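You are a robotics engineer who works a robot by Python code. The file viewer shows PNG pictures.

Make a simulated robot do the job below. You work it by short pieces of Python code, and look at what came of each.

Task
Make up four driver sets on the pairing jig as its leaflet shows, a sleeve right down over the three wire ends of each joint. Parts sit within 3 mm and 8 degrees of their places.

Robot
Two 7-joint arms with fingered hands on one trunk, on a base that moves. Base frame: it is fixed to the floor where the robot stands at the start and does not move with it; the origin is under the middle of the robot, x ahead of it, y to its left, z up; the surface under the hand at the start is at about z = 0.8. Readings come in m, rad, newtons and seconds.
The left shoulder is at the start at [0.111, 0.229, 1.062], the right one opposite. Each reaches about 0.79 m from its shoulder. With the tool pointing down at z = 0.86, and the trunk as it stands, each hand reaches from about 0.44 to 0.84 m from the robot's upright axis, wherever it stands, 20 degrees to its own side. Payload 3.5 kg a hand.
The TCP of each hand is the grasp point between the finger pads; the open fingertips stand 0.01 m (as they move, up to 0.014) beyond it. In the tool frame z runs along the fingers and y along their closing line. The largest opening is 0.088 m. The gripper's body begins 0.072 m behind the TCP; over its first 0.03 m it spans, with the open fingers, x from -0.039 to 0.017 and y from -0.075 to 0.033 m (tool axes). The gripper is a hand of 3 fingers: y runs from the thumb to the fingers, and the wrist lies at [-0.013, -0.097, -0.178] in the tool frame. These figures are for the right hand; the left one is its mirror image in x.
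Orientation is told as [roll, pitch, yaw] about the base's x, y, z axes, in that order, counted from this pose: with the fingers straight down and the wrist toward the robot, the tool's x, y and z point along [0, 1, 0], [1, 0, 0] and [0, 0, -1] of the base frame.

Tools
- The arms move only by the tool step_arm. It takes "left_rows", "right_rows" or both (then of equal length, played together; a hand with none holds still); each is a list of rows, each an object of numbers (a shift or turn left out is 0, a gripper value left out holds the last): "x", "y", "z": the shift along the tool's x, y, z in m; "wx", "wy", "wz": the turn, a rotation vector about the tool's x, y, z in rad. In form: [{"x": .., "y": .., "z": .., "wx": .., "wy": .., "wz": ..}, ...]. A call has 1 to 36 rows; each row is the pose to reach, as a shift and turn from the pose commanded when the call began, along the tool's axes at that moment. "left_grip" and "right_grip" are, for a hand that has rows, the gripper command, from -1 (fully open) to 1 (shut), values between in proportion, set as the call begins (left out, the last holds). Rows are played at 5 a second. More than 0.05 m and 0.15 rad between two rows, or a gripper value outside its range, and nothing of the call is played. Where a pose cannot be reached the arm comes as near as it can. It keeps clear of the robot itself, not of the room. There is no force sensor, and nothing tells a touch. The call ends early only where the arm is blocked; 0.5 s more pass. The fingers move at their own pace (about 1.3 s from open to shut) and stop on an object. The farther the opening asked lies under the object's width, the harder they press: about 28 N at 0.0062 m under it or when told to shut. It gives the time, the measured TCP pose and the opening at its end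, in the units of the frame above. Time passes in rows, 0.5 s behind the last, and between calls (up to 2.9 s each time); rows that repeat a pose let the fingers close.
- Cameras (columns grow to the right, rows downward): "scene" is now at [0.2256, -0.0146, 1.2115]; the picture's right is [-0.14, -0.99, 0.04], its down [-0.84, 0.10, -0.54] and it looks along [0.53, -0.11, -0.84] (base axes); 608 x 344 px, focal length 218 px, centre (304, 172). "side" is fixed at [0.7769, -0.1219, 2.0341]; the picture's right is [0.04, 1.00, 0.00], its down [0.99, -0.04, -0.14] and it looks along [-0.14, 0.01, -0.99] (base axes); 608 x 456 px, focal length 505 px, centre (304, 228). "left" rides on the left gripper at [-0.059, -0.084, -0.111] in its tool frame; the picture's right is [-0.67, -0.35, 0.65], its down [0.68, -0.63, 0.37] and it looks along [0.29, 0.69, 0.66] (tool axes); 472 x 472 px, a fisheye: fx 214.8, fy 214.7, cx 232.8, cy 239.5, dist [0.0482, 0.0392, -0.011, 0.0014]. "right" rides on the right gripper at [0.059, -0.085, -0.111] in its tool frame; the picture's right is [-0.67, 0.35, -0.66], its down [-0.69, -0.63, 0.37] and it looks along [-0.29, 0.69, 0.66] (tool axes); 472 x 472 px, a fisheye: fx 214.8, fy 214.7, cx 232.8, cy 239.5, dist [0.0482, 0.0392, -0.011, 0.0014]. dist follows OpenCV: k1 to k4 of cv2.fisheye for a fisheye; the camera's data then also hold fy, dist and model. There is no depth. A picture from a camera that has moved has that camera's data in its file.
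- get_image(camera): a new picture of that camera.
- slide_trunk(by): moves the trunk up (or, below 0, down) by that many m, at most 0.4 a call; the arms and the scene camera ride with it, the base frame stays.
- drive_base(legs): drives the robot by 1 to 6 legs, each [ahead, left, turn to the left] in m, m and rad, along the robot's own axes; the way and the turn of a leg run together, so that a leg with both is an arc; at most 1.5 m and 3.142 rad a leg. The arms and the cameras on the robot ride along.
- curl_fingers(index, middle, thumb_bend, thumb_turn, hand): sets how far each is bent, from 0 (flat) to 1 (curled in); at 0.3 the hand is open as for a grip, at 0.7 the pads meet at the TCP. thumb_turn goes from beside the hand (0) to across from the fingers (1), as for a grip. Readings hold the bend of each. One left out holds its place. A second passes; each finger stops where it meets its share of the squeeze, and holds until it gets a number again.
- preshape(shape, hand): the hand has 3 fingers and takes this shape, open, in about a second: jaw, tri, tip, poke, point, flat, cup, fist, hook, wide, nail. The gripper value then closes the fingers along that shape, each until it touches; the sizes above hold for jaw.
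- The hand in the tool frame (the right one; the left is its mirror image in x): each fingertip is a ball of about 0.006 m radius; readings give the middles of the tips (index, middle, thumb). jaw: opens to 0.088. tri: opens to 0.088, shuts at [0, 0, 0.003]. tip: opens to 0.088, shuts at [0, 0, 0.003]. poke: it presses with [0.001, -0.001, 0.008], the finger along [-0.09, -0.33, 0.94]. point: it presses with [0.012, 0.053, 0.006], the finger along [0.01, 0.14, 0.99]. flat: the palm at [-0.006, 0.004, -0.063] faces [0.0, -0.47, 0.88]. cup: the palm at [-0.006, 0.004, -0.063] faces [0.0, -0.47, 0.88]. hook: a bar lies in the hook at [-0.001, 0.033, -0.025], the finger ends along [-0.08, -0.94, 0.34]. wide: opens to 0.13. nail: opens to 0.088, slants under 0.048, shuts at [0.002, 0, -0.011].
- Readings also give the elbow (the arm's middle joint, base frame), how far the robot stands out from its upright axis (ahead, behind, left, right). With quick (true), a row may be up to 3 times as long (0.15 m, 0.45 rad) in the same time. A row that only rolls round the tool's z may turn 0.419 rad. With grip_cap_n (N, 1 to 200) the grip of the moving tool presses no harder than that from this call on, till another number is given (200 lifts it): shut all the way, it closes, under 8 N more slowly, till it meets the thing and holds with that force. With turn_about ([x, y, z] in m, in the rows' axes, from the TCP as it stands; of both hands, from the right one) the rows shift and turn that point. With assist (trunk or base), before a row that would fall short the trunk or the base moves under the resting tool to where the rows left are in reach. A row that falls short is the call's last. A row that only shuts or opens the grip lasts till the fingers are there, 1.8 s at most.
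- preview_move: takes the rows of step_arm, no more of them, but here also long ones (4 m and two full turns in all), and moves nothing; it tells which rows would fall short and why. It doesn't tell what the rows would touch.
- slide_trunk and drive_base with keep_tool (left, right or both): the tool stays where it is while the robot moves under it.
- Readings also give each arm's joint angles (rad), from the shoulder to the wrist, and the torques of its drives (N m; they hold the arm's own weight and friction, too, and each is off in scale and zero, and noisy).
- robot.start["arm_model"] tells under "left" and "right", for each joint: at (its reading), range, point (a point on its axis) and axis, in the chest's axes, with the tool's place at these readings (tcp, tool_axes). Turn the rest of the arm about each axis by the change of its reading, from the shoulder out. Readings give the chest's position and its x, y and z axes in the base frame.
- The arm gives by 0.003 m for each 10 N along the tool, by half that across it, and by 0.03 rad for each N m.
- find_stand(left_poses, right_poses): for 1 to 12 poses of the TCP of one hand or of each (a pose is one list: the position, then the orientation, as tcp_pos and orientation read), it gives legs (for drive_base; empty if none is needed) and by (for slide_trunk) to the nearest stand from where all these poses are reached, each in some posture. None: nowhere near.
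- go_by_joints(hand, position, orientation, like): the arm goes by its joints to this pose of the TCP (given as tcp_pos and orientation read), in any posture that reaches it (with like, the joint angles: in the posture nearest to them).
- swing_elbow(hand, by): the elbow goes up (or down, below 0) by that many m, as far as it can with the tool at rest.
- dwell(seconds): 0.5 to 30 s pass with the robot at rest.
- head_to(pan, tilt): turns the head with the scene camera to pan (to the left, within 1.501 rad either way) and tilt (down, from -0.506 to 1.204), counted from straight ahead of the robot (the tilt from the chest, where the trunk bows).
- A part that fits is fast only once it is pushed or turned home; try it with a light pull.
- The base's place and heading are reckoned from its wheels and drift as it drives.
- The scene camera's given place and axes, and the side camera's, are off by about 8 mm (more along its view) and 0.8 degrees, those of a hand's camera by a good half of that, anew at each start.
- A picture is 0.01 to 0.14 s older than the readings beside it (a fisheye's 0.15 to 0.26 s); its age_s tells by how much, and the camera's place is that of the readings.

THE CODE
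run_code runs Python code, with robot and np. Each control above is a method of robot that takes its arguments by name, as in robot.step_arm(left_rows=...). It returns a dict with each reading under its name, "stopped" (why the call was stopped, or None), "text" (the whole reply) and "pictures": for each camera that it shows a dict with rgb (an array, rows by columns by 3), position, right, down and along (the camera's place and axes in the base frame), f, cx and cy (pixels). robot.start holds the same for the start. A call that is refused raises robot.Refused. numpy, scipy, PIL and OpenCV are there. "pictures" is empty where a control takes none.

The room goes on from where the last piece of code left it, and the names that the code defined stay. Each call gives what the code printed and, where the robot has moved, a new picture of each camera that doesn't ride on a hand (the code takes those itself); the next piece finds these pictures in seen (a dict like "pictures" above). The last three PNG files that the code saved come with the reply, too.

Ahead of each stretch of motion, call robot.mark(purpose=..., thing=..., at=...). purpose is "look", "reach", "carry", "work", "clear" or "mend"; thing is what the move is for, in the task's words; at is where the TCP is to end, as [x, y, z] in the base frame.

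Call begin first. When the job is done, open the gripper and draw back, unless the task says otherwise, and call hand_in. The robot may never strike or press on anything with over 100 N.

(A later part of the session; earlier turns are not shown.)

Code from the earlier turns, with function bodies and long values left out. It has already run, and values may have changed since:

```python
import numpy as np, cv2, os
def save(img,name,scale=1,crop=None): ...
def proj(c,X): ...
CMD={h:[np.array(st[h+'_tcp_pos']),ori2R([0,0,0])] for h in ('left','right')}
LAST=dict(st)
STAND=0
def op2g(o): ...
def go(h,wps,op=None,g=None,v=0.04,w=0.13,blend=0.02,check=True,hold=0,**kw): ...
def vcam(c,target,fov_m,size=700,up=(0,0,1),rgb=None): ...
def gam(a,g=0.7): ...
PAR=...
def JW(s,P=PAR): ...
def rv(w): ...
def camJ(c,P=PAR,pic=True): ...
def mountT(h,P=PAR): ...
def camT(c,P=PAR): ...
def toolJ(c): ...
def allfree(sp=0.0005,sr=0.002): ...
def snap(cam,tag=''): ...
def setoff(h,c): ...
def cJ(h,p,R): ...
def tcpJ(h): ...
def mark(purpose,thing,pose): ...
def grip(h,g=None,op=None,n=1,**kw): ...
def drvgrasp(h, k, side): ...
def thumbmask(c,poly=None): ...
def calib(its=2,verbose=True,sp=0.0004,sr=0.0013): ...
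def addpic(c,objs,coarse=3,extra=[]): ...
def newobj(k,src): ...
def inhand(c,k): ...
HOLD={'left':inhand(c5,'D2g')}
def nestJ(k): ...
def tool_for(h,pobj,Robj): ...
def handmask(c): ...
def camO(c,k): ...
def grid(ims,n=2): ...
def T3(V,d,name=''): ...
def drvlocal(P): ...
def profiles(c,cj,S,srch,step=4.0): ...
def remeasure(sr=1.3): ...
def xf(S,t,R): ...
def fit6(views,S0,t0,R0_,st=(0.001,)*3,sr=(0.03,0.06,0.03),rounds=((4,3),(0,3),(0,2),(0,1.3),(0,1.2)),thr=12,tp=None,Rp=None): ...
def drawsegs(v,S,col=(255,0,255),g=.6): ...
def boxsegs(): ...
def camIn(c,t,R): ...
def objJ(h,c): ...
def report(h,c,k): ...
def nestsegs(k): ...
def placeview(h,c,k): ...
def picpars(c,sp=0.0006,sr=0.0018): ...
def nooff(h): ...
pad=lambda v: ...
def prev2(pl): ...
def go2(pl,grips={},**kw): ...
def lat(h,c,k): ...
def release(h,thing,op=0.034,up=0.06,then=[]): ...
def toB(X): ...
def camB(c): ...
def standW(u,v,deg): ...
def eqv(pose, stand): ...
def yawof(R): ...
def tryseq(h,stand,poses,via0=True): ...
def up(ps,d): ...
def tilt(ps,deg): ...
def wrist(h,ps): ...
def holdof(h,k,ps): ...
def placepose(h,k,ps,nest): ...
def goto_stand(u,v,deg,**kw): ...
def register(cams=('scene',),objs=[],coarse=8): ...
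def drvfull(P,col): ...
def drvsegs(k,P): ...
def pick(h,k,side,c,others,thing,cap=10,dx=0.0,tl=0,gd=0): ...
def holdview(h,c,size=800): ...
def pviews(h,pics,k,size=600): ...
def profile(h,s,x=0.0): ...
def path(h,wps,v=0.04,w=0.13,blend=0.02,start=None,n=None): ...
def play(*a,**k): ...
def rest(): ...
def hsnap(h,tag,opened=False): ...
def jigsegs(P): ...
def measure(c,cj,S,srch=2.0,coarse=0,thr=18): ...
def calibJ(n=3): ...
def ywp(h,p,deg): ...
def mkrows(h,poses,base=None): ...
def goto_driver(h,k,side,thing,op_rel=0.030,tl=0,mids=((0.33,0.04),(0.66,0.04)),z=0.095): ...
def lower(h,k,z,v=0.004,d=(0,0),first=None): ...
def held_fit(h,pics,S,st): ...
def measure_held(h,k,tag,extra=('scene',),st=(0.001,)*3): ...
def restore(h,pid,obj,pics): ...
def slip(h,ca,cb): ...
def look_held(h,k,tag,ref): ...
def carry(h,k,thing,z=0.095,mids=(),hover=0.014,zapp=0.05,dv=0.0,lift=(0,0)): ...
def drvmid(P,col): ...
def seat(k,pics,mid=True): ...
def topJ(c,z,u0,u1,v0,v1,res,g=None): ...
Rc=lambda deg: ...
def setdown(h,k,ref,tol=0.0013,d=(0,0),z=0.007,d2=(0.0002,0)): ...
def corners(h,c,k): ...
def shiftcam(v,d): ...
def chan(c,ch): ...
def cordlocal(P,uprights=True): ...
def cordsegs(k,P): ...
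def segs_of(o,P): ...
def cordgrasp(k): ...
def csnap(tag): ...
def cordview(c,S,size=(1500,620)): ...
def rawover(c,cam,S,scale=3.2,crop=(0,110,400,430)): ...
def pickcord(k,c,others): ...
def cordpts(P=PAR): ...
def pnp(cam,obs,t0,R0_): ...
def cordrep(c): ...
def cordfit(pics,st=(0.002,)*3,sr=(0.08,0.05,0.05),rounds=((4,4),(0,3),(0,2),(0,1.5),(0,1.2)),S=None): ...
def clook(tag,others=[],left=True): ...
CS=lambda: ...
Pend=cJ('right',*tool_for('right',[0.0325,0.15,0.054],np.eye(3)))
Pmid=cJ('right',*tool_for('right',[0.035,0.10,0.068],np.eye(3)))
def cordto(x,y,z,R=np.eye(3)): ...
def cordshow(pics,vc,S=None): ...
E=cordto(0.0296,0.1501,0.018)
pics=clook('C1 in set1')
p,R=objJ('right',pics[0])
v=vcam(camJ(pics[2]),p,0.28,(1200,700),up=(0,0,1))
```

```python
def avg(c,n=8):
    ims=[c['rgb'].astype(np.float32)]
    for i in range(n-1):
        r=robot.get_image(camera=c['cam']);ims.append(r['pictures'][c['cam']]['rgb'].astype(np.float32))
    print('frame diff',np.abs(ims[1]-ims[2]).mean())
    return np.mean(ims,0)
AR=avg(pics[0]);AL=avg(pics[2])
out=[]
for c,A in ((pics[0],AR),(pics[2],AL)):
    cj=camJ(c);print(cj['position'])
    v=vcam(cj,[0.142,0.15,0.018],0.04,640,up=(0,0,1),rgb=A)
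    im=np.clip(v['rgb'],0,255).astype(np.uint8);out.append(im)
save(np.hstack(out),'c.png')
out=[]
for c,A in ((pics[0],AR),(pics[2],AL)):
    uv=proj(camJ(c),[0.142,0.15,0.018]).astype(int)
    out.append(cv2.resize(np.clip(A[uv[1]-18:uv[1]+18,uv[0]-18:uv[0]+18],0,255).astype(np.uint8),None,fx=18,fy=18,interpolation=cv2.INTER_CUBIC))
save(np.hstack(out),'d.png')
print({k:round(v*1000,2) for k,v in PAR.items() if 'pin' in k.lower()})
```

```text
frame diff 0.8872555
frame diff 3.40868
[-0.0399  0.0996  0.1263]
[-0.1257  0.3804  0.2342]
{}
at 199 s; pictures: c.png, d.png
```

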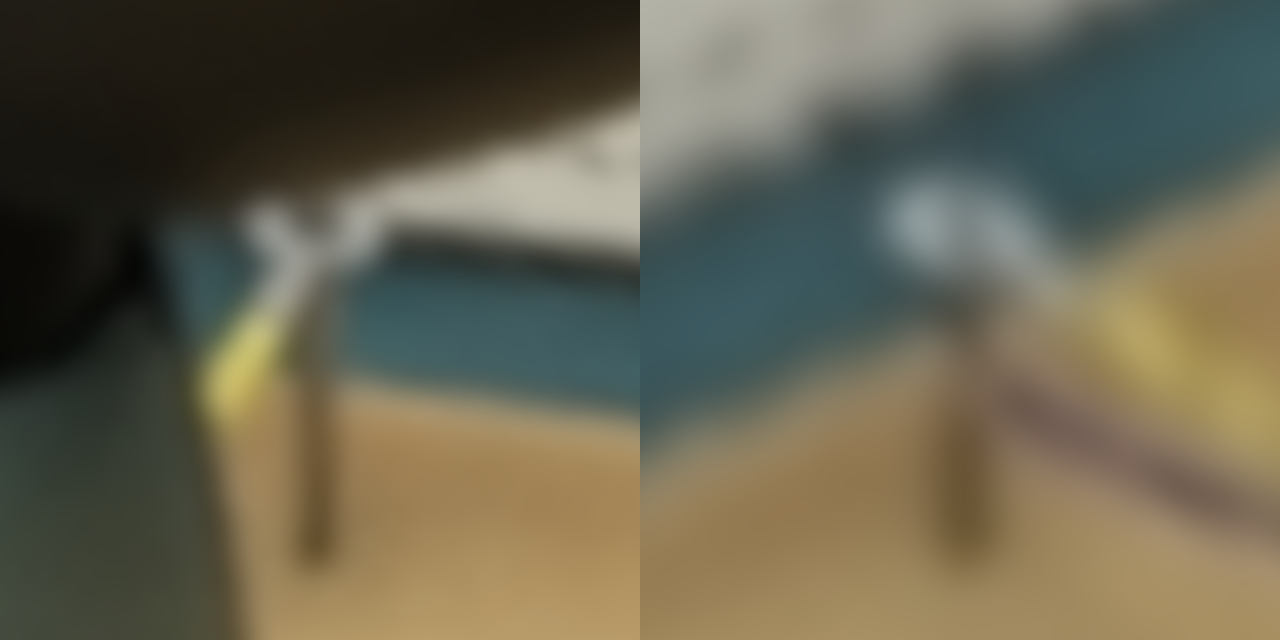

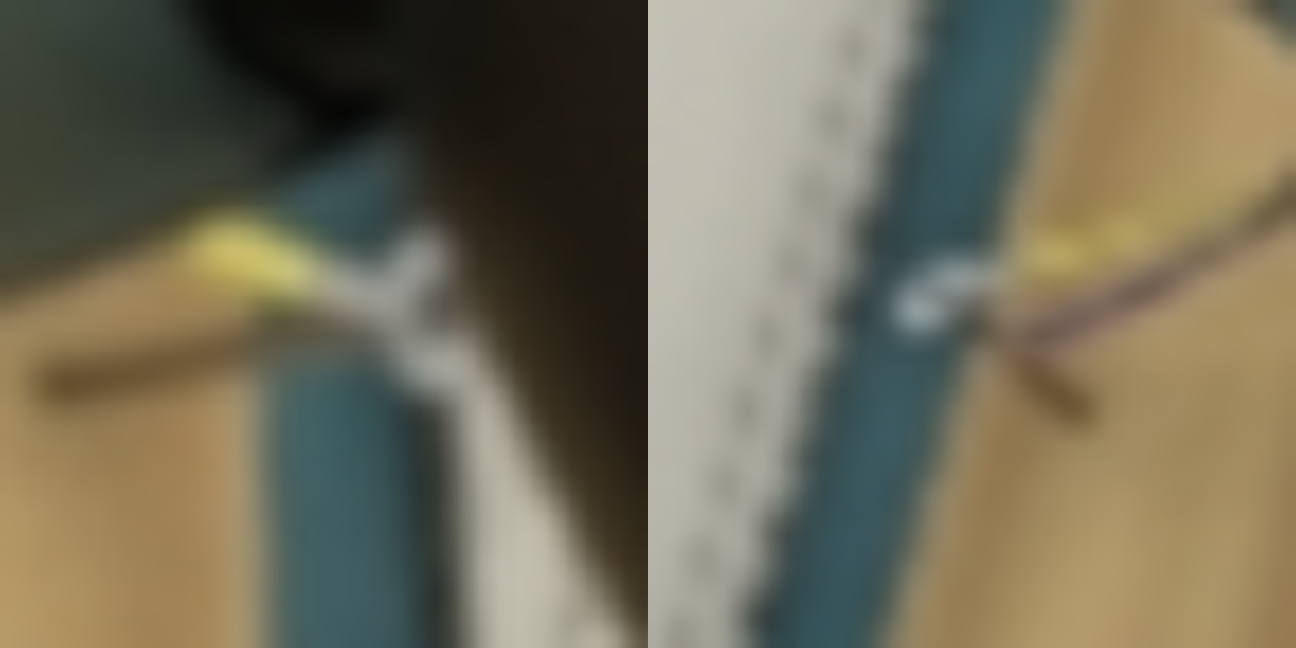

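```python
def nudge(h,dJ,n=1,rot=None):
    Rj,tj=JW(STAND);p,R=CMD[h];E=(p+Rj@np.asarray(dJ,float),R if rot is None else Rj@rv(rot)@Rj.T@R);return E
E1=nudge('right',[-0.001,-0.0002,0]);E2=nudge('right',[-0.001,-0.0002,-0.0015])
mark('mend','cord ring over the pin',E2)
play({'right':[E1,E2]})
pics=clook('C1 eased')
cordfit(pics,S=CS(),rounds=((3,3),(0,3),(0,2),(0,1.5),(0,1.2)))
cordshow(pics,0.15);print(toolJ(pics[0])[0])
def ringview(pics,vc,n=6):
    out=[]
    for c in (pics[0],pics[2]):
        v=vcam(camJ(c),[0.142,vc,0.018],0.04,640,up=(0,0,1),rgb=avg(c,n));out.append(np.clip(v['rgb'],0,255).astype(np.uint8))
    save(np.hstack(out),'d.png')
ringview(pics,0.15)
```

```text
right t 199.5 tcp [ 0.5945 -0.0248  0.8208] ori [0.07  0.057 1.448] err mm [ 1.5 -1.1  3.3] rot mrad [ 0.  2. -1.] open 0.0005
132 C1 eased {'jig': (109, 0.07)} [-0.9  -0.57 -0.3   1.03 -2.31  0.37]
133 C1 eased {'jig': (145, 0.08)} [-0.14 -0.02  0.11  0.15  0.39  0.32]
134 C1 eased {'jig': (159, 0.08)} [ 0.13 -1.22 -0.13  0.56  1.2   0.8 ]
offset mm [-0.7  1.3 -3.3] mrad [-2.   0.8  0. ]
fit6 n 37 med 0.11 dx [ 0.08  0.12 -0.29 -5.11  0.9  -2.18] sig [ 0.12  0.24  0.51 18.55  5.5   2.44]
fit6 n 64 med 0.13 dx [  0.11  -0.13   0.23 -20.18   2.62  -2.03] sig [0.08 0.12 0.19 9.69 2.1  1.36]
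in tool [ 1.7  0.4 -8.7] [-177.     6.8  160.9]
in J [ 29.3 150.2  19.3] [ 1.27 -2.11 -0.24] {'pt': [-70.0, 161.7, 49.4], 'pf': [-68.8, 162.4, 15.9], 'yt': [-70.1, 138.0, 48.9], 'yf': [-68.9, 138.7, 15.4], 'ring': [141.6, 149.7, 24.5]}
[0.03   0.149  0.0106]
frame diff 2.2692533
frame diff 3.2002552
at 200 s; pictures: scene, side, c.png, d.png
```

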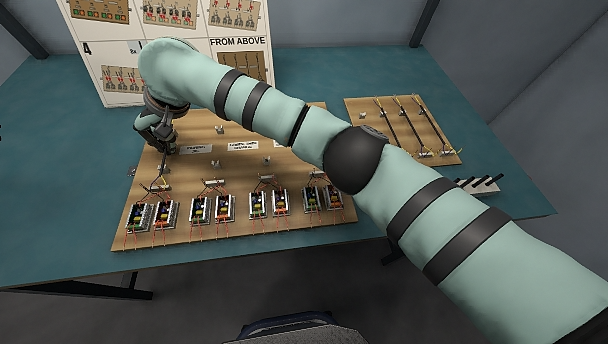

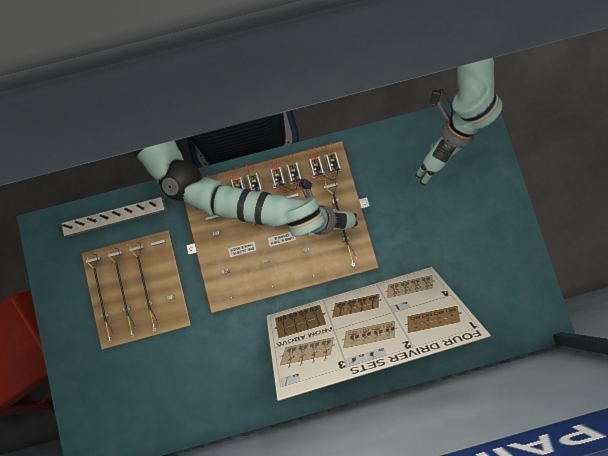

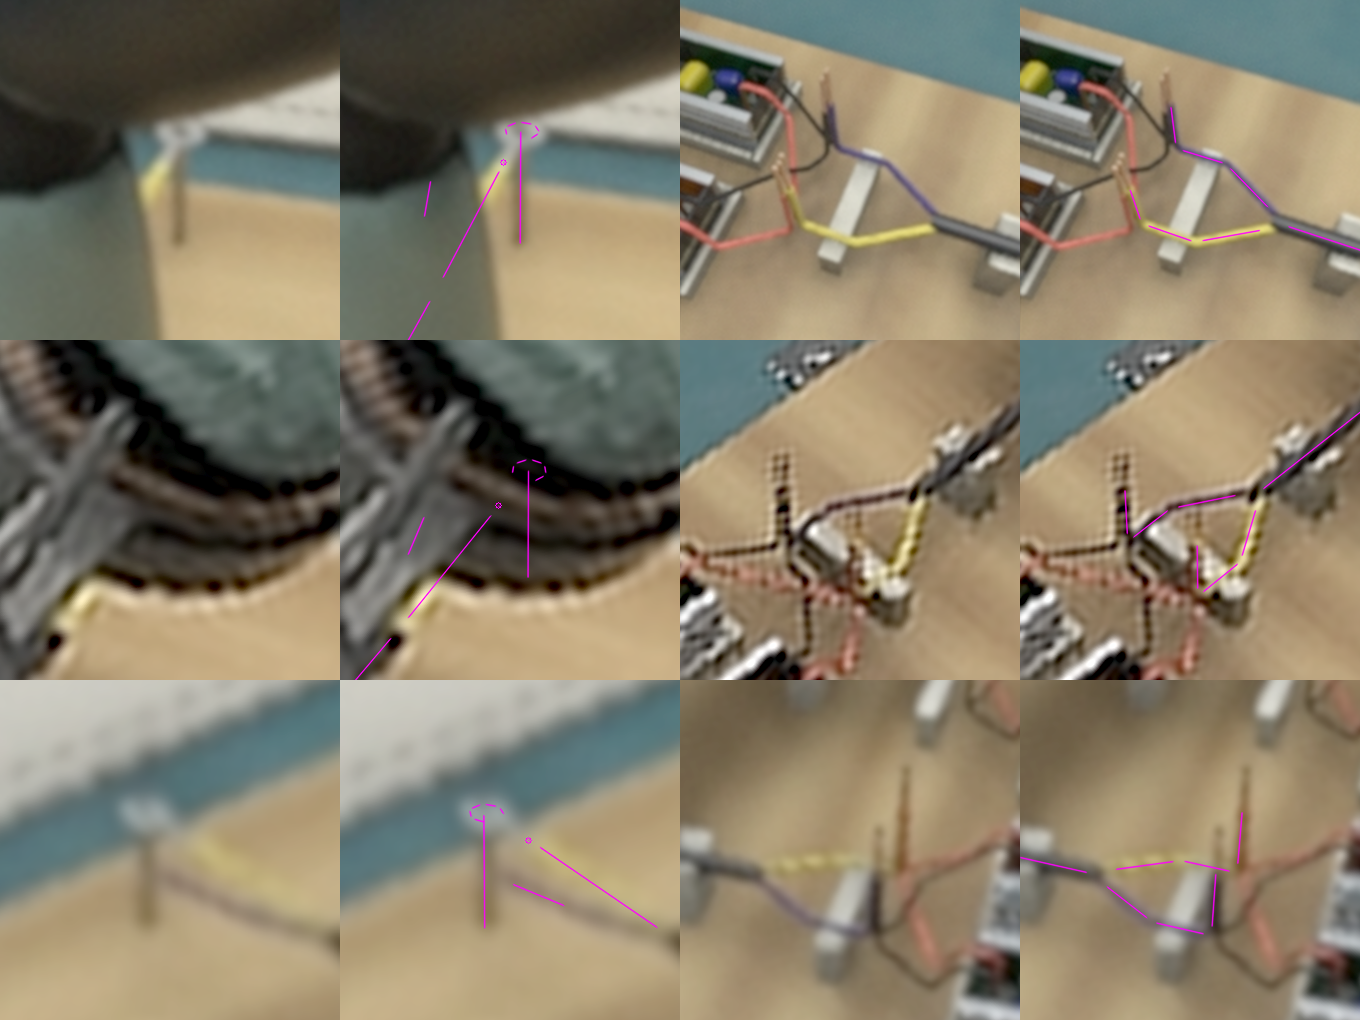

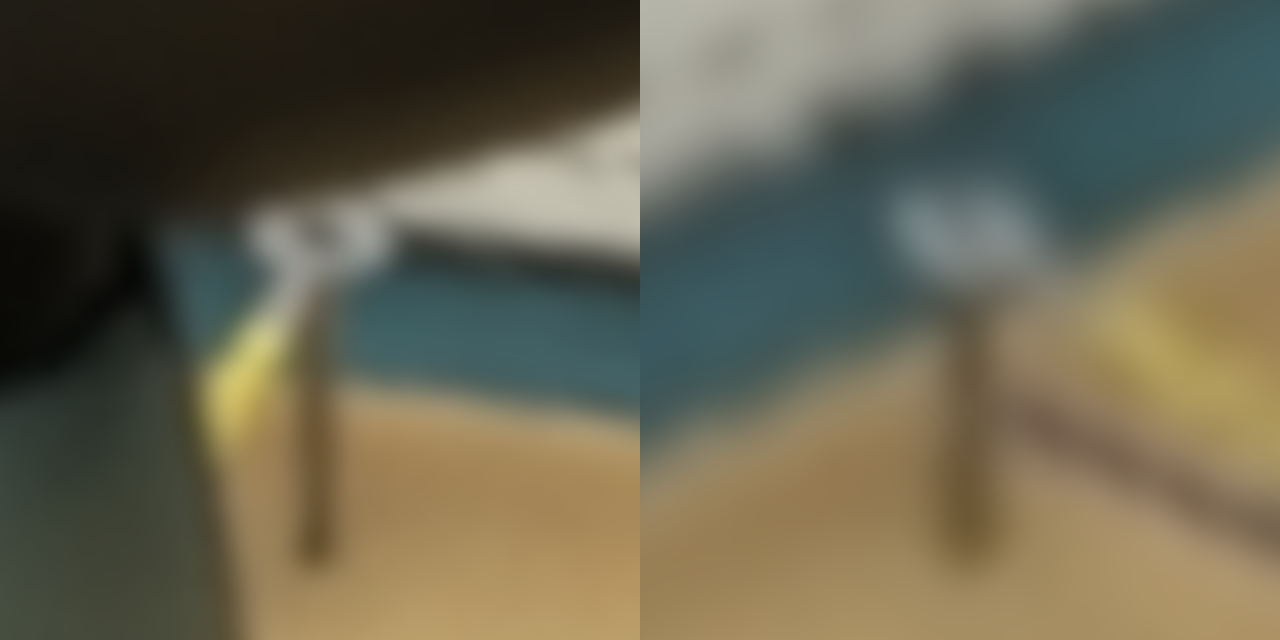

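```python
def turnabout(h,pose,pivJ,rotJ,cur):
    """turn the command about a J point; cur = present measured TCP in J"""
    Rj,tj=JW(STAND);Rr=rv(rotJ);d=(Rr-np.eye(3))@(np.asarray(cur)-np.asarray(pivJ))
    return pose[0]+Rj@d,Rj@Rr@Rj.T@pose[1]
cur=toolJ(pics[0])[0];pv=objJ('right',pics[0])[0]
E0=nudge('right',[0.0001,0.0001,0.0013])
Es=[turnabout('right',E0,pv,[0,a,0],cur) for a in (0.012,0.026,0.04)]
play({'right':Es})
pics=clook('C1 levelled')
cordfit(pics,S=CS(),rounds=((3,3),(0,3),(0,2),(0,1.5),(0,1.2)))
cordshow(pics,0.15);print(toolJ(pics[0])[0]);ringview(pics,0.15)
```

```text
right t 201.0 tcp [ 0.594  -0.0257  0.8207] ori [0.105 0.069 1.451] err mm [ 1.2 -2.   1.9] rot mrad [ 1. -1. -1.] open 0.0006
135 C1 levelled {'jig': (112, 0.08)} [-0.67 -0.6  -0.32  1.5  -0.34  0.76]
136 C1 levelled {'jig': (142, 0.07)} [-0.21  0.02  0.09  0.07  0.04  0.23]
137 C1 levelled {'jig': (160, 0.09)} [ 0.31 -1.27 -0.19  0.44  1.33  0.72]
offset mm [-0.7  2.2 -2.1] mrad [-3.8  0.8 -0.2]
fit6 n 34 med 0.08 dx [ -0.02   0.46  -0.79  12.65 -42.23  -6.25] sig [ 0.14  0.25  0.53 18.28  6.06  2.51]
fit6 n 61 med 0.15 dx [  0.08   0.17  -0.19  -8.31 -35.7   -4.42] sig [ 0.09  0.13  0.21 10.03  2.37  1.49]
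in tool [ 1.6  0.6 -8.5] [-177.4    8.8  161.2]
in J [ 29.3 149.5  19.3] [ 0.89 -1.88 -0.51] {'pt': [-69.8, 161.7, 49.7], 'pf': [-68.7, 162.2, 16.2], 'yt': [-70.0, 138.0, 49.3], 'yf': [-68.9, 138.5, 15.9], 'ring': [141.7, 148.5, 24.0]}
[0.0296 0.1482 0.0107]
frame diff 5.9756565
frame diff 10.390015
at 201 s; pictures: scene, side, c.png, d.png
```

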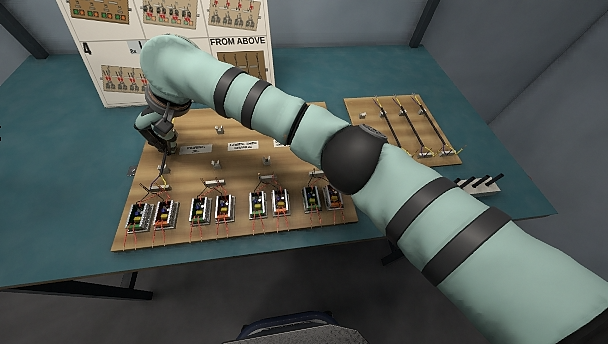

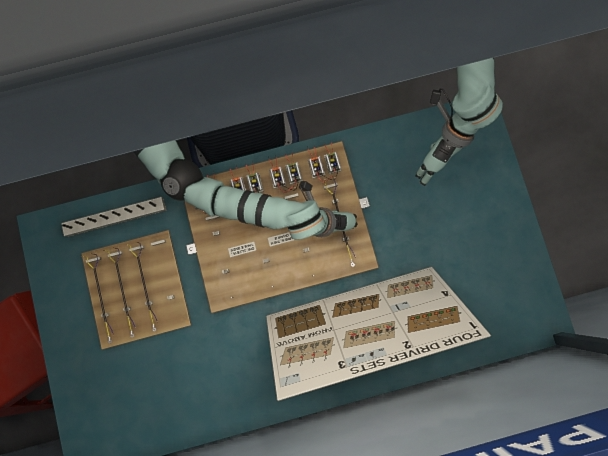

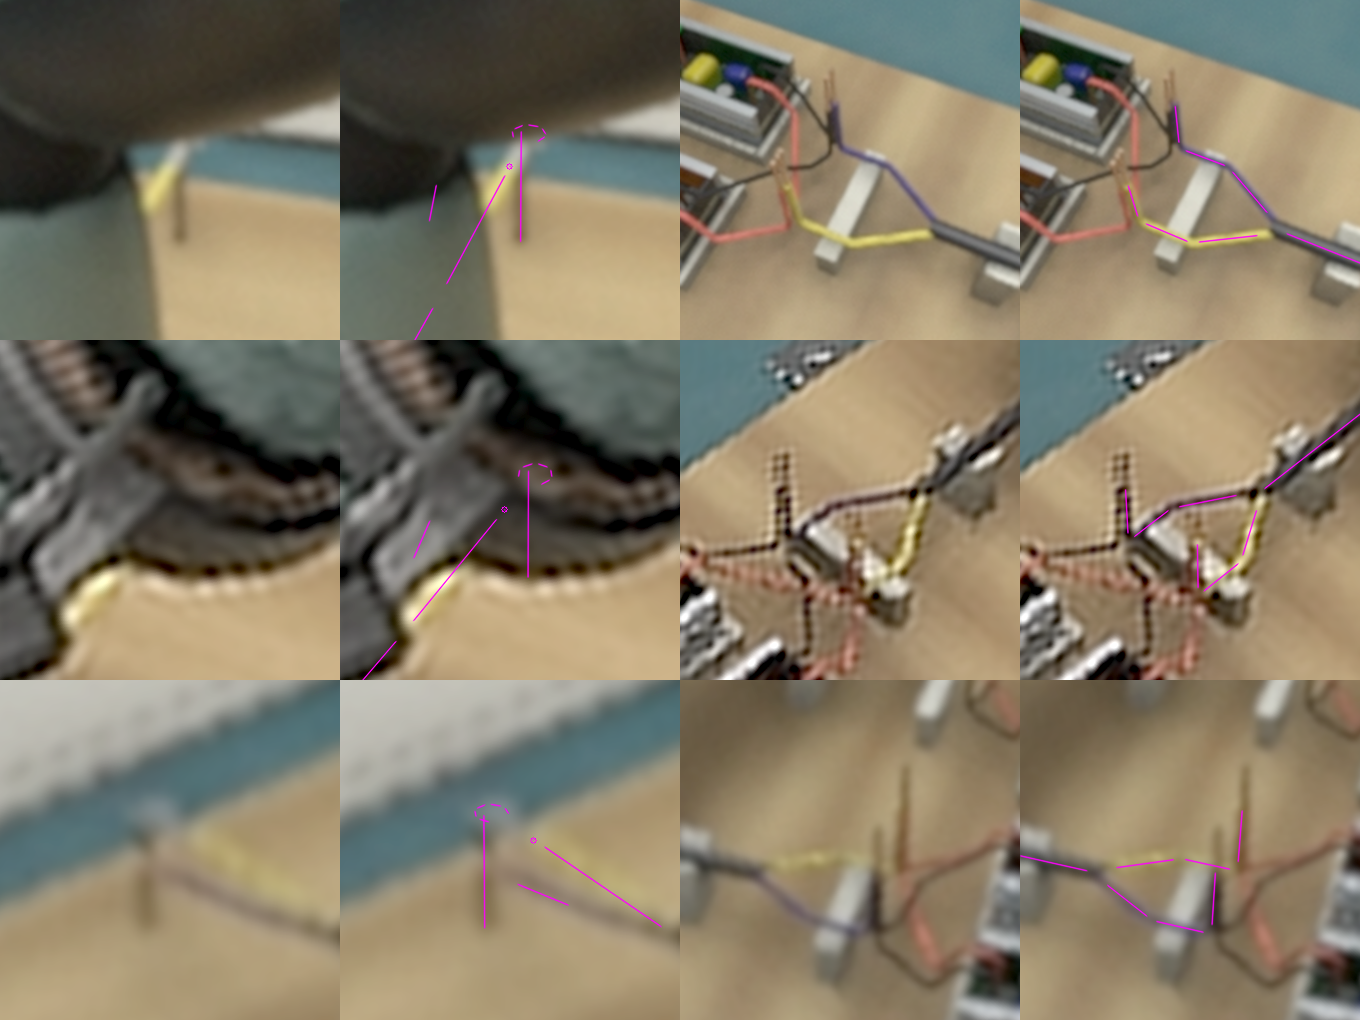

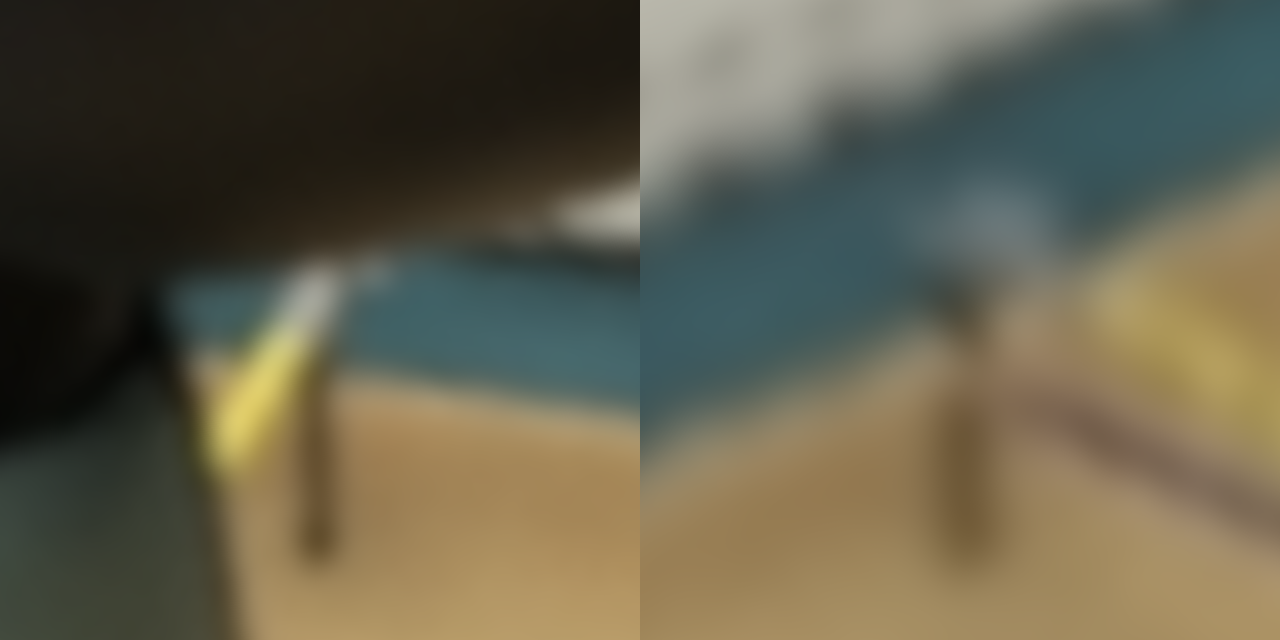

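```python
cur=toolJ(pics[0])[0];pv=objJ('right',pics[0])[0]
Es=[turnabout('right',nudge('right',[0,dv,0.0005]),pv,[0,a,0],cur) for dv,a in ((0.0005,0.004),(0.0009,0.012),(0.001,0.022),(0.001,0.034))]
play({'right':Es})
pics=clook('C1 levelled 2')
cordfit(pics,S=CS(),rounds=((3,3),(0,3),(0,2),(0,1.5),(0,1.2)))
cordshow(pics,0.15);print(toolJ(pics[0])[0]);ringview(pics,0.15)
```

```text
right t 202.5 tcp [ 0.5937 -0.024   0.8209] ori [0.14  0.081 1.454] err mm [ 1.4 -1.2  1.6] rot mrad [ 1.  2. -0.] open 0.0002
138 C1 levelled 2 {'jig': (107, 0.06)} [-0.25  0.07 -0.48  0.67 -1.8   1.23]
139 C1 levelled 2 {'jig': (142, 0.07)} [-0.18 -0.06  0.09  0.13  0.02  0.27]
140 C1 levelled 2 {'jig': (161, 0.08)} [ 0.22 -1.2  -0.19  0.48  1.48  0.79]
offset mm [-0.8  1.2 -1.6] mrad [-2.9  0.2 -1. ]
fit6 n 32 med 0.09 dx [ -0.03   0.14  -0.12 -17.09 -34.49  26.2 ] sig [ 0.16  0.54  1.28 19.37 13.33  5.8 ]
fit6 n 59 med 0.11 dx [  0.02  -0.4    0.64 -33.57 -36.04  22.66] sig [0.09 0.24 0.27 9.34 3.19 2.7 ]
in tool [ 1.6  0.2 -9.1] [-179.6   10.9  159.9]
in J [ 29.6 151.1  19.9] [-1.12 -1.95  0.85] {'pt': [-69.8, 162.1, 49.8], 'pf': [-68.6, 161.5, 16.3], 'yt': [-69.5, 138.4, 50.3], 'yf': [-68.3, 137.7, 16.8], 'ring': [142.0, 152.8, 24.8]}
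[0.0296 0.1501 0.0107]
frame diff 2.0095773
frame diff 2.762993
at 203 s; pictures: scene, side, c.png, d.png
```

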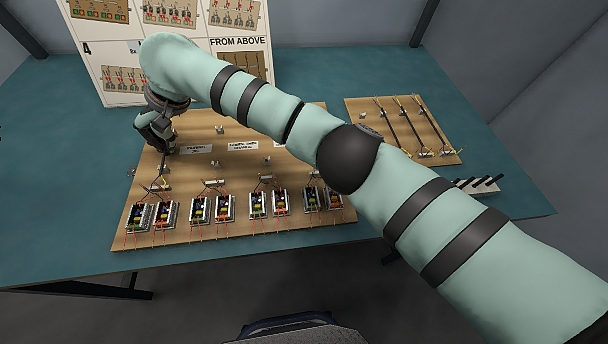

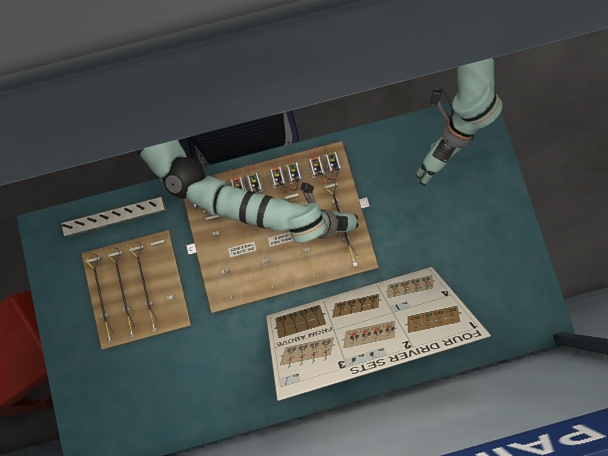

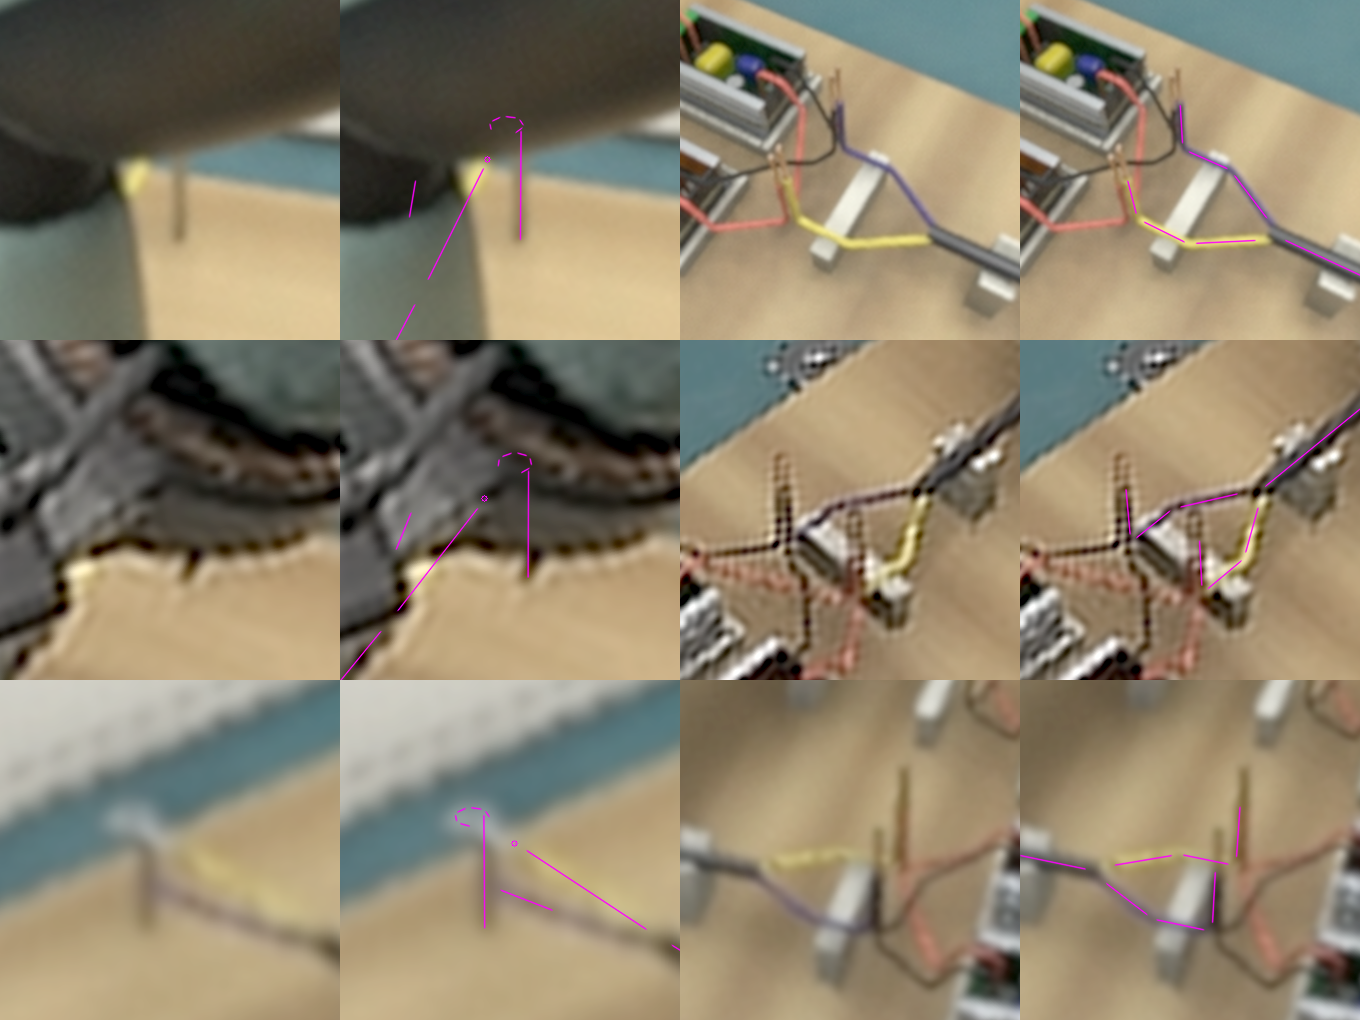

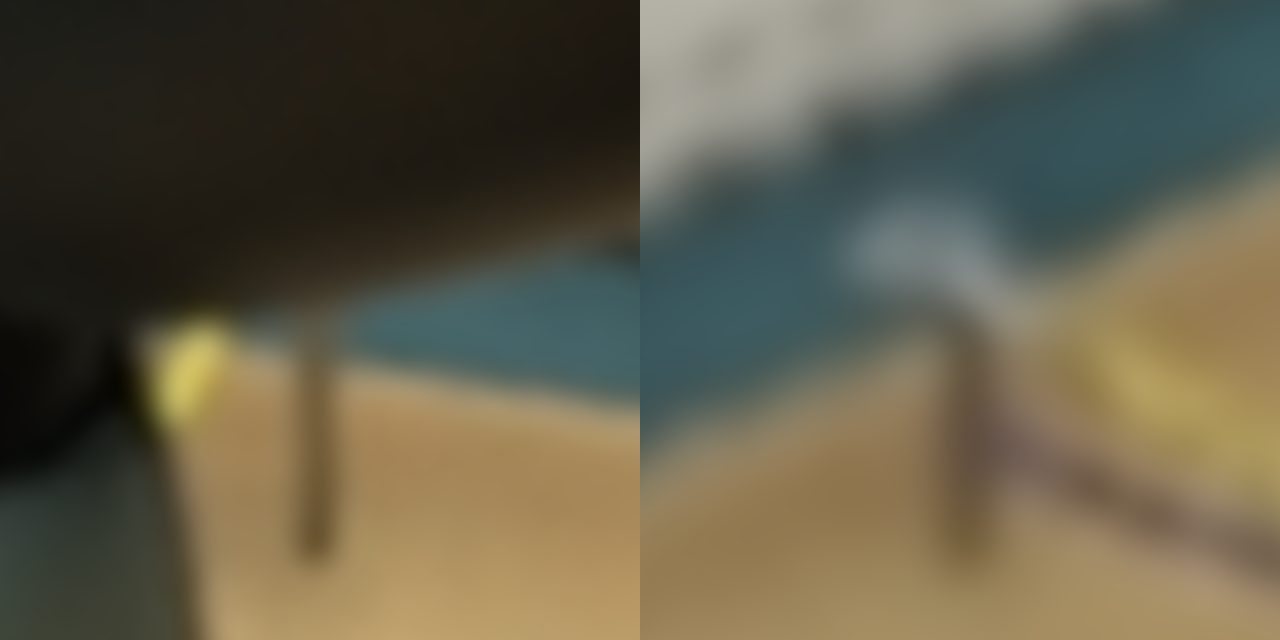

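```python
play({'right':[nudge('right',[0,-0.0006,0.0006])]})
pics=clook('C1 recentred')
cordfit(pics,S=CS(),rounds=((3,3),(0,3),(0,2),(0,1.5),(0,1.2)))
print(toolJ(pics[0])[0]);ringview(pics,0.15)
```

```text
right t 203.3 tcp [ 0.5935 -0.0241  0.821 ] ori [0.14  0.081 1.454] err mm [ 1.1 -0.7  1.1] rot mrad [ 1.  2. -0.] open 0.0002
141 C1 recentred {'jig': (107, 0.07)} [-0.19  0.07 -0.51  0.92 -1.4   0.91]
142 C1 recentred {'jig': (146, 0.08)} [-0.16 -0.02  0.04  0.32  0.16  0.05]
143 C1 recentred {'jig': (161, 0.09)} [ 0.15 -1.12 -0.13  0.46  1.39  0.84]
offset mm [-0.7  0.8 -1.1] mrad [-3.3  0.2 -1.4]
fit6 n 33 med 0.06 dx [ 0.05  0.12  0.44 -0.21 -1.21 -0.91] sig [ 0.18  0.56  1.2  18.37 12.45  5.78]
fit6 n 61 med 0.11 dx [-0.03  0.27  0.13  2.59 -1.59 -0.91] sig [0.09 0.15 0.24 9.37 2.76 1.73]
in tool [ 1.7  0.4 -9.2] [-179.4   11.   160. ]
in J [ 29.6 151.1  20.1] [-0.94 -2.05  0.82] {'pt': [-69.9, 162.1, 49.9], 'pf': [-68.7, 161.6, 16.4], 'yt': [-69.6, 138.4, 50.3], 'yf': [-68.3, 137.8, 16.8], 'ring': [141.9, 152.7, 25.1]}
[0.0296 0.1499 0.0108]
frame diff 5.4127736
frame diff 5.503615
at 204 s; pictures: scene, side, d.png
```

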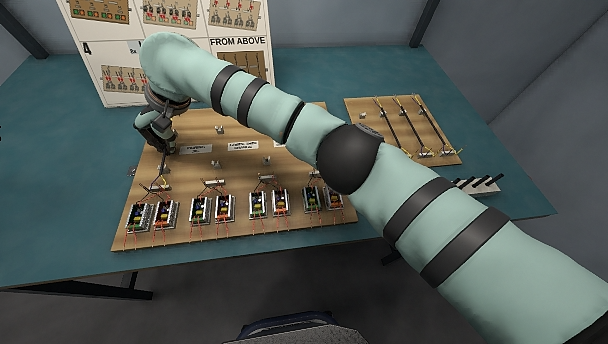

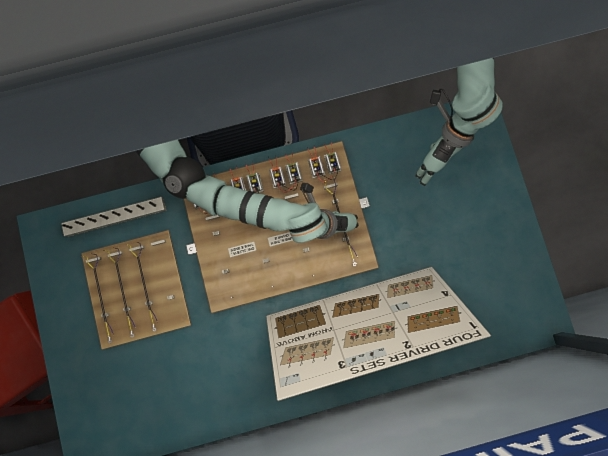

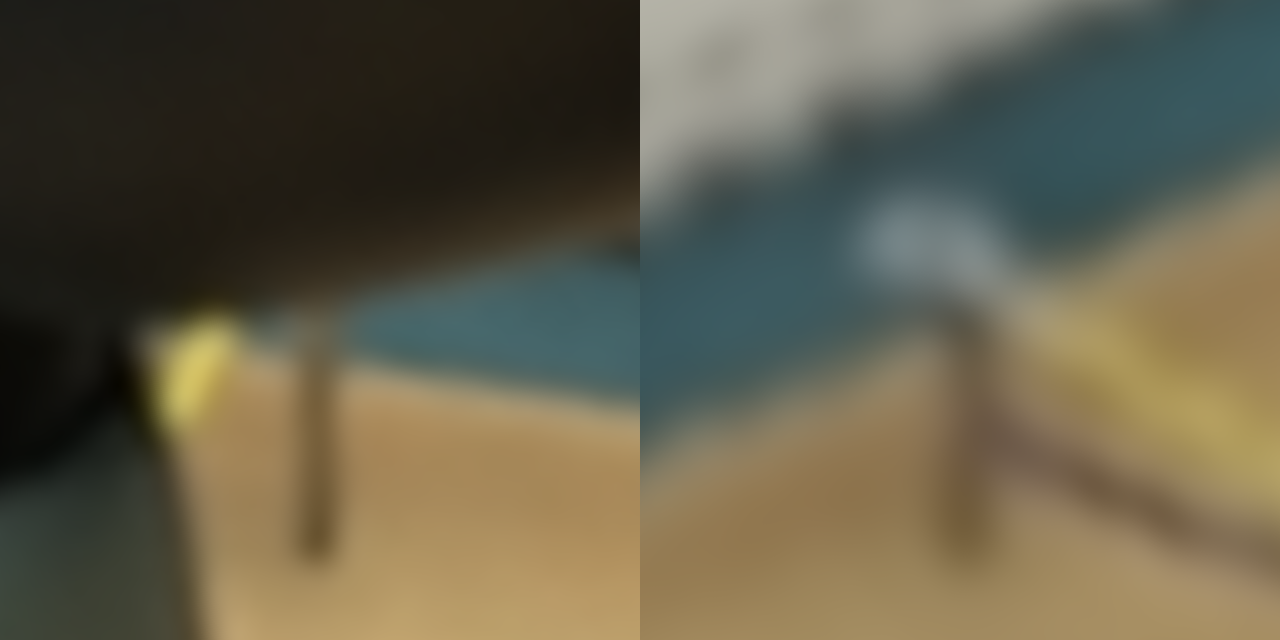

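```python
play({'right':[nudge('right',[0,-0.0009,0.0])]})
pics=clook('C1 recentred')
cordfit(pics,S=CS(),rounds=((3,3),(0,3),(0,2),(0,1.5),(0,1.2)))
print(toolJ(pics[0])[0]);ringview(pics,0.15)
```

```text
right t 204.2 tcp [ 0.5935 -0.0243  0.821 ] ori [0.139 0.081 1.455] err mm [ 0.9 -0.1  1.1] rot mrad [1. 1. 1.] open 0.0002
144 C1 recentred {'jig': (107, 0.07)} [-0.17  0.05 -0.49  0.82 -1.29  0.86]
145 C1 recentred {'jig': (145, 0.08)} [-0.23 -0.05  0.14  0.11  0.14  0.12]
146 C1 recentred {'jig': (161, 0.09)} [ 0.15 -1.18 -0.17  0.44  1.4   0.91]
offset mm [-0.5  0.1 -1.2] mrad [-3.2  0.  -1.4]
fit6 n 32 med 0.06 dx [ 0.01  0.13 -0.26 -0.1   3.7   0.32] sig [ 0.19  0.66  1.24 18.84 12.79  7.34]
fit6 n 61 med 0.11 dx [-0.02 -0.07 -0.19 -3.36  3.08 -1.97] sig [0.09 0.16 0.24 9.53 2.8  1.86]
in tool [ 1.7  0.3 -9. ] [-179.6   10.9  160.1]
in J [ 29.6 150.9  20. ] [-1.14 -1.86  0.7 ] {'pt': [-69.8, 162.2, 50.0], 'pf': [-68.7, 161.5, 16.5], 'yt': [-69.5, 138.4, 50.5], 'yf': [-68.4, 137.8, 17.0], 'ring': [141.9, 152.3, 24.7]}
[0.0296 0.1497 0.0108]
frame diff 2.7434435
frame diff 6.8689523
at 205 s; pictures: scene, side, d.png
```

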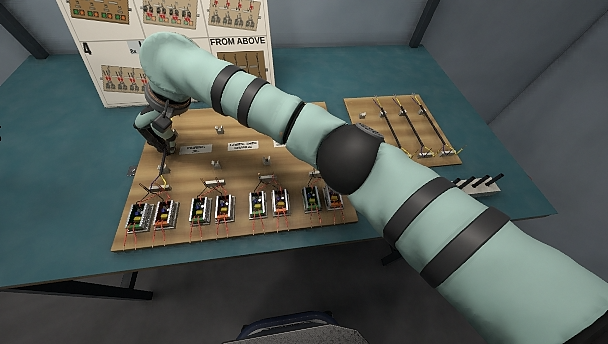

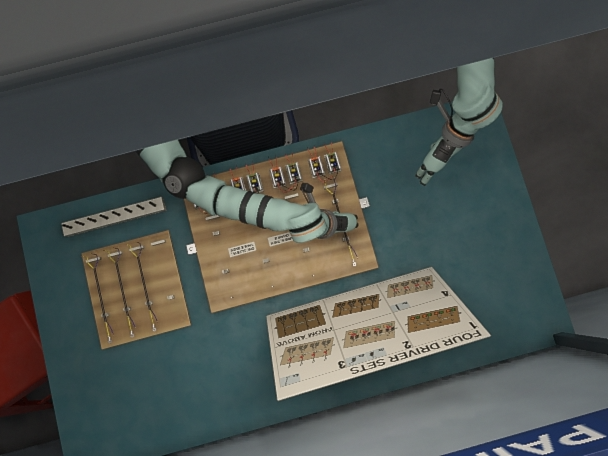

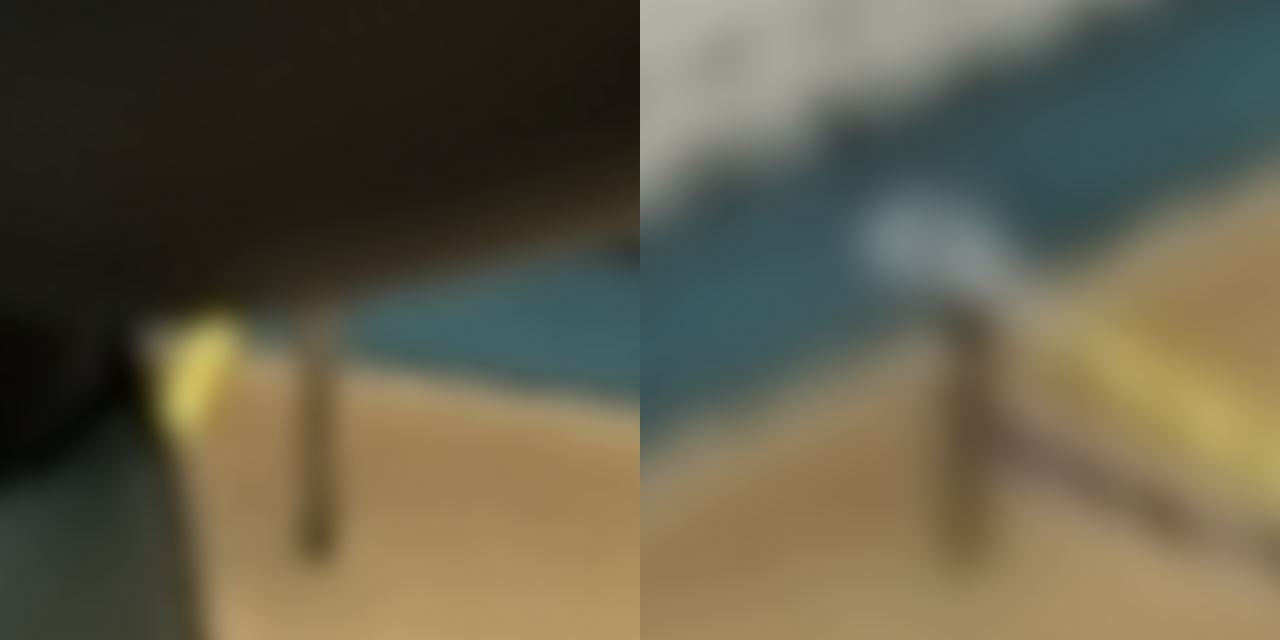

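```python
play({'right':[nudge('right',[0,-0.0011,0.0])]})
pics=clook('C1 recentred')
cordfit(pics,S=CS(),rounds=((3,3),(0,3),(0,2),(0,1.5),(0,1.2)))
print(toolJ(pics[0])[0]);ringview(pics,0.15)
```

```text
right t 205.3 tcp [ 0.595  -0.0272  0.8216] ori [0.139 0.081 1.455] err mm [ 2.2 -1.9  1.7] rot mrad [1. 1. 1.] open 0.0002
147 C1 recentred {'jig': (116, 0.08)} [-0.96 -0.04 -1.14  1.4  -0.19  0.45]
148 C1 recentred {'jig': (143, 0.08)} [-0.08  0.07 -0.04  0.1   0.17  0.43]
149 C1 recentred {'jig': (160, 0.08)} [ 0.1  -1.16 -0.21  0.45  1.23  0.89]
offset mm [-1.3  0.8 -1.3] mrad [-3.5 -0.2 -1.9]
fit6 n 34 med 0.08 dx [ -0.25   0.49  -0.44   1.81  -4.11 -18.2 ] sig [ 0.19  0.57  1.2  18.65 12.77  5.92]
fit6 n 63 med 0.15 dx [ -0.09   0.21   0.15 -19.74   1.63 -15.65] sig [0.09 0.13 0.22 9.2  2.56 1.5 ]
in tool [ 1.9  0.5 -9.2] [179.4  10.8 161. ]
in J [ 30.1 149.1  20.2] [-2.22 -1.79 -0.17] {'pt': [-69.1, 162.6, 50.2], 'pf': [-68.0, 161.3, 16.7], 'yt': [-69.2, 138.8, 51.1], 'yf': [-68.1, 137.5, 17.6], 'ring': [142.4, 148.8, 24.8]}
[0.0302 0.1478 0.0109]
frame diff 11.257406
frame diff 6.721262
at 206 s; pictures: scene, side, d.png
```

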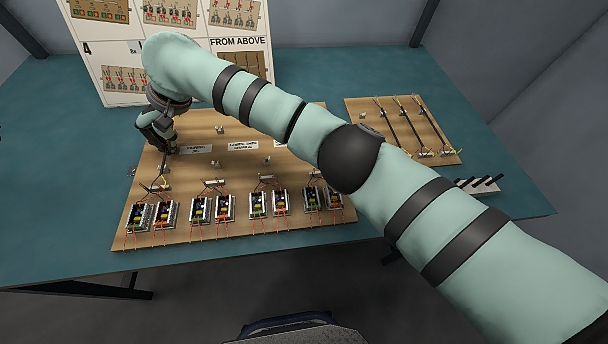

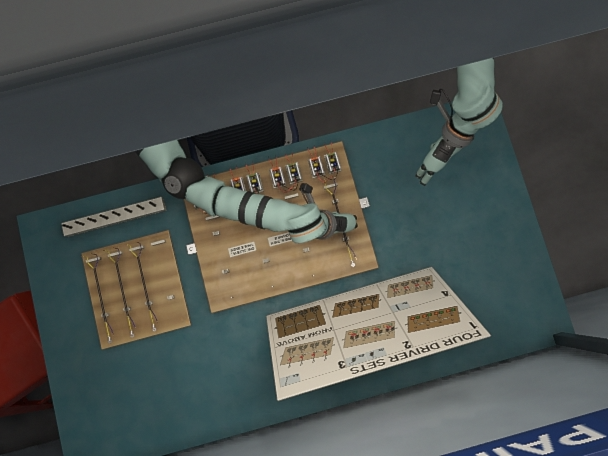

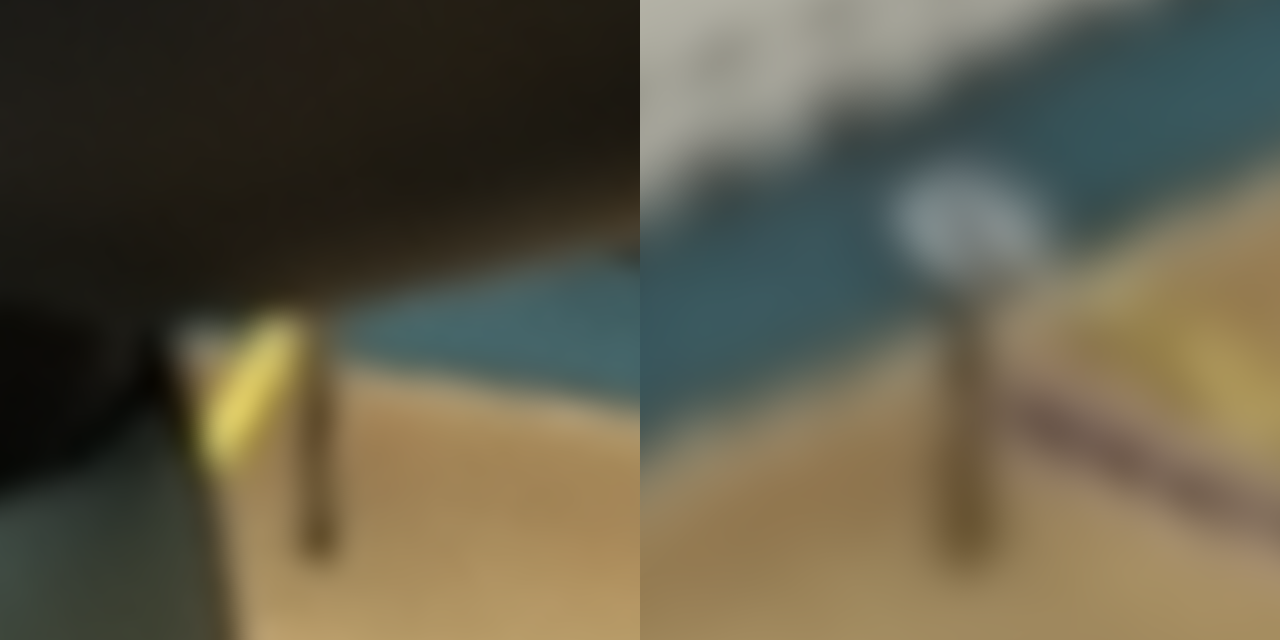

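```python
print(LAST['left_fingertips'],LAST['left_opening'])
E=nudge('right',[0,0.0004,0.003])
mark('clear','cord',E)
play({'right':[nudge('right',[0,0.0002,0.001]),E]},{'right':op2g(0.02)})
pics=clook('C1 released')
cordfit(pics,S=CS(),st=(0.002,0.002,0.006),rounds=((8,3),(3,3),(0,3),(0,2),(0,1.5),(0,1.2)))
print(toolJ(pics[0])[0],LAST['right_fingertips']);ringview(pics,0.15);cordshow(pics,0.15)
save(rawover(pics[0],camT(pics[0]),xf(cordlocal(PAR),*HOLD['right'])),'r.png')
```

```text
[[-0.0051, 0.0215, 0.003], [0.0087, 0.0196, 0.0034], [-0.0004, -0.0212, 0.0021]] 0.0294
right t 206.7 tcp [ 0.5956 -0.0265  0.8235] ori [0.139 0.081 1.455] err mm [ 2.9 -1.6  0.6] rot mrad [1. 1. 1.] open 0.0166
150 C1 released {'jig': (115, 0.08)} [-1.28  0.08 -0.46  1.26 -1.06  2.5 ]
151 C1 released {'jig': (147, 0.07)} [0.   0.03 0.09 0.12 0.44 0.26]
152 C1 released {'jig': (157, 0.1)} [ 0.09 -1.29 -0.04  0.48  1.2   0.97]
offset mm [-1.2  1.8 -1.7] mrad [-3.8 -0.2 -2.2]
fit6 n 34 med 0.06 dx [  0.42   0.83  -5.84  40.24  -9.72 -26.  ] sig [ 0.19  0.3   0.56 19.13  7.02  3.29]
fit6 n 61 med 0.11 dx [  0.53   0.65  -5.42  26.25  -6.05 -24.18] sig [0.1  0.13 0.18 9.41 2.12 1.5 ]
in tool [ 0.6  1.6 -4. ] [-178.8   11.1  162.4]
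in J [ 30.5 149.1  18.3] [-0.65 -2.18 -1.53] {'pt': [-68.5, 164.0, 47.9], 'pf': [-67.2, 163.5, 14.4], 'yt': [-69.2, 140.2, 48.1], 'yf': [-67.9, 139.8, 14.7], 'ring': [142.8, 146.1, 23.6]}
[0.0299 0.1473 0.0144] [[0.0054, 0.0157, 0.0048], [-0.0091, 0.0172, 0.0025], [0.0002, -0.0173, 0.003]]
frame diff 2.0104332
frame diff 10.014111
at 207 s; pictures: scene, side, d.png, c.png, r.png
```

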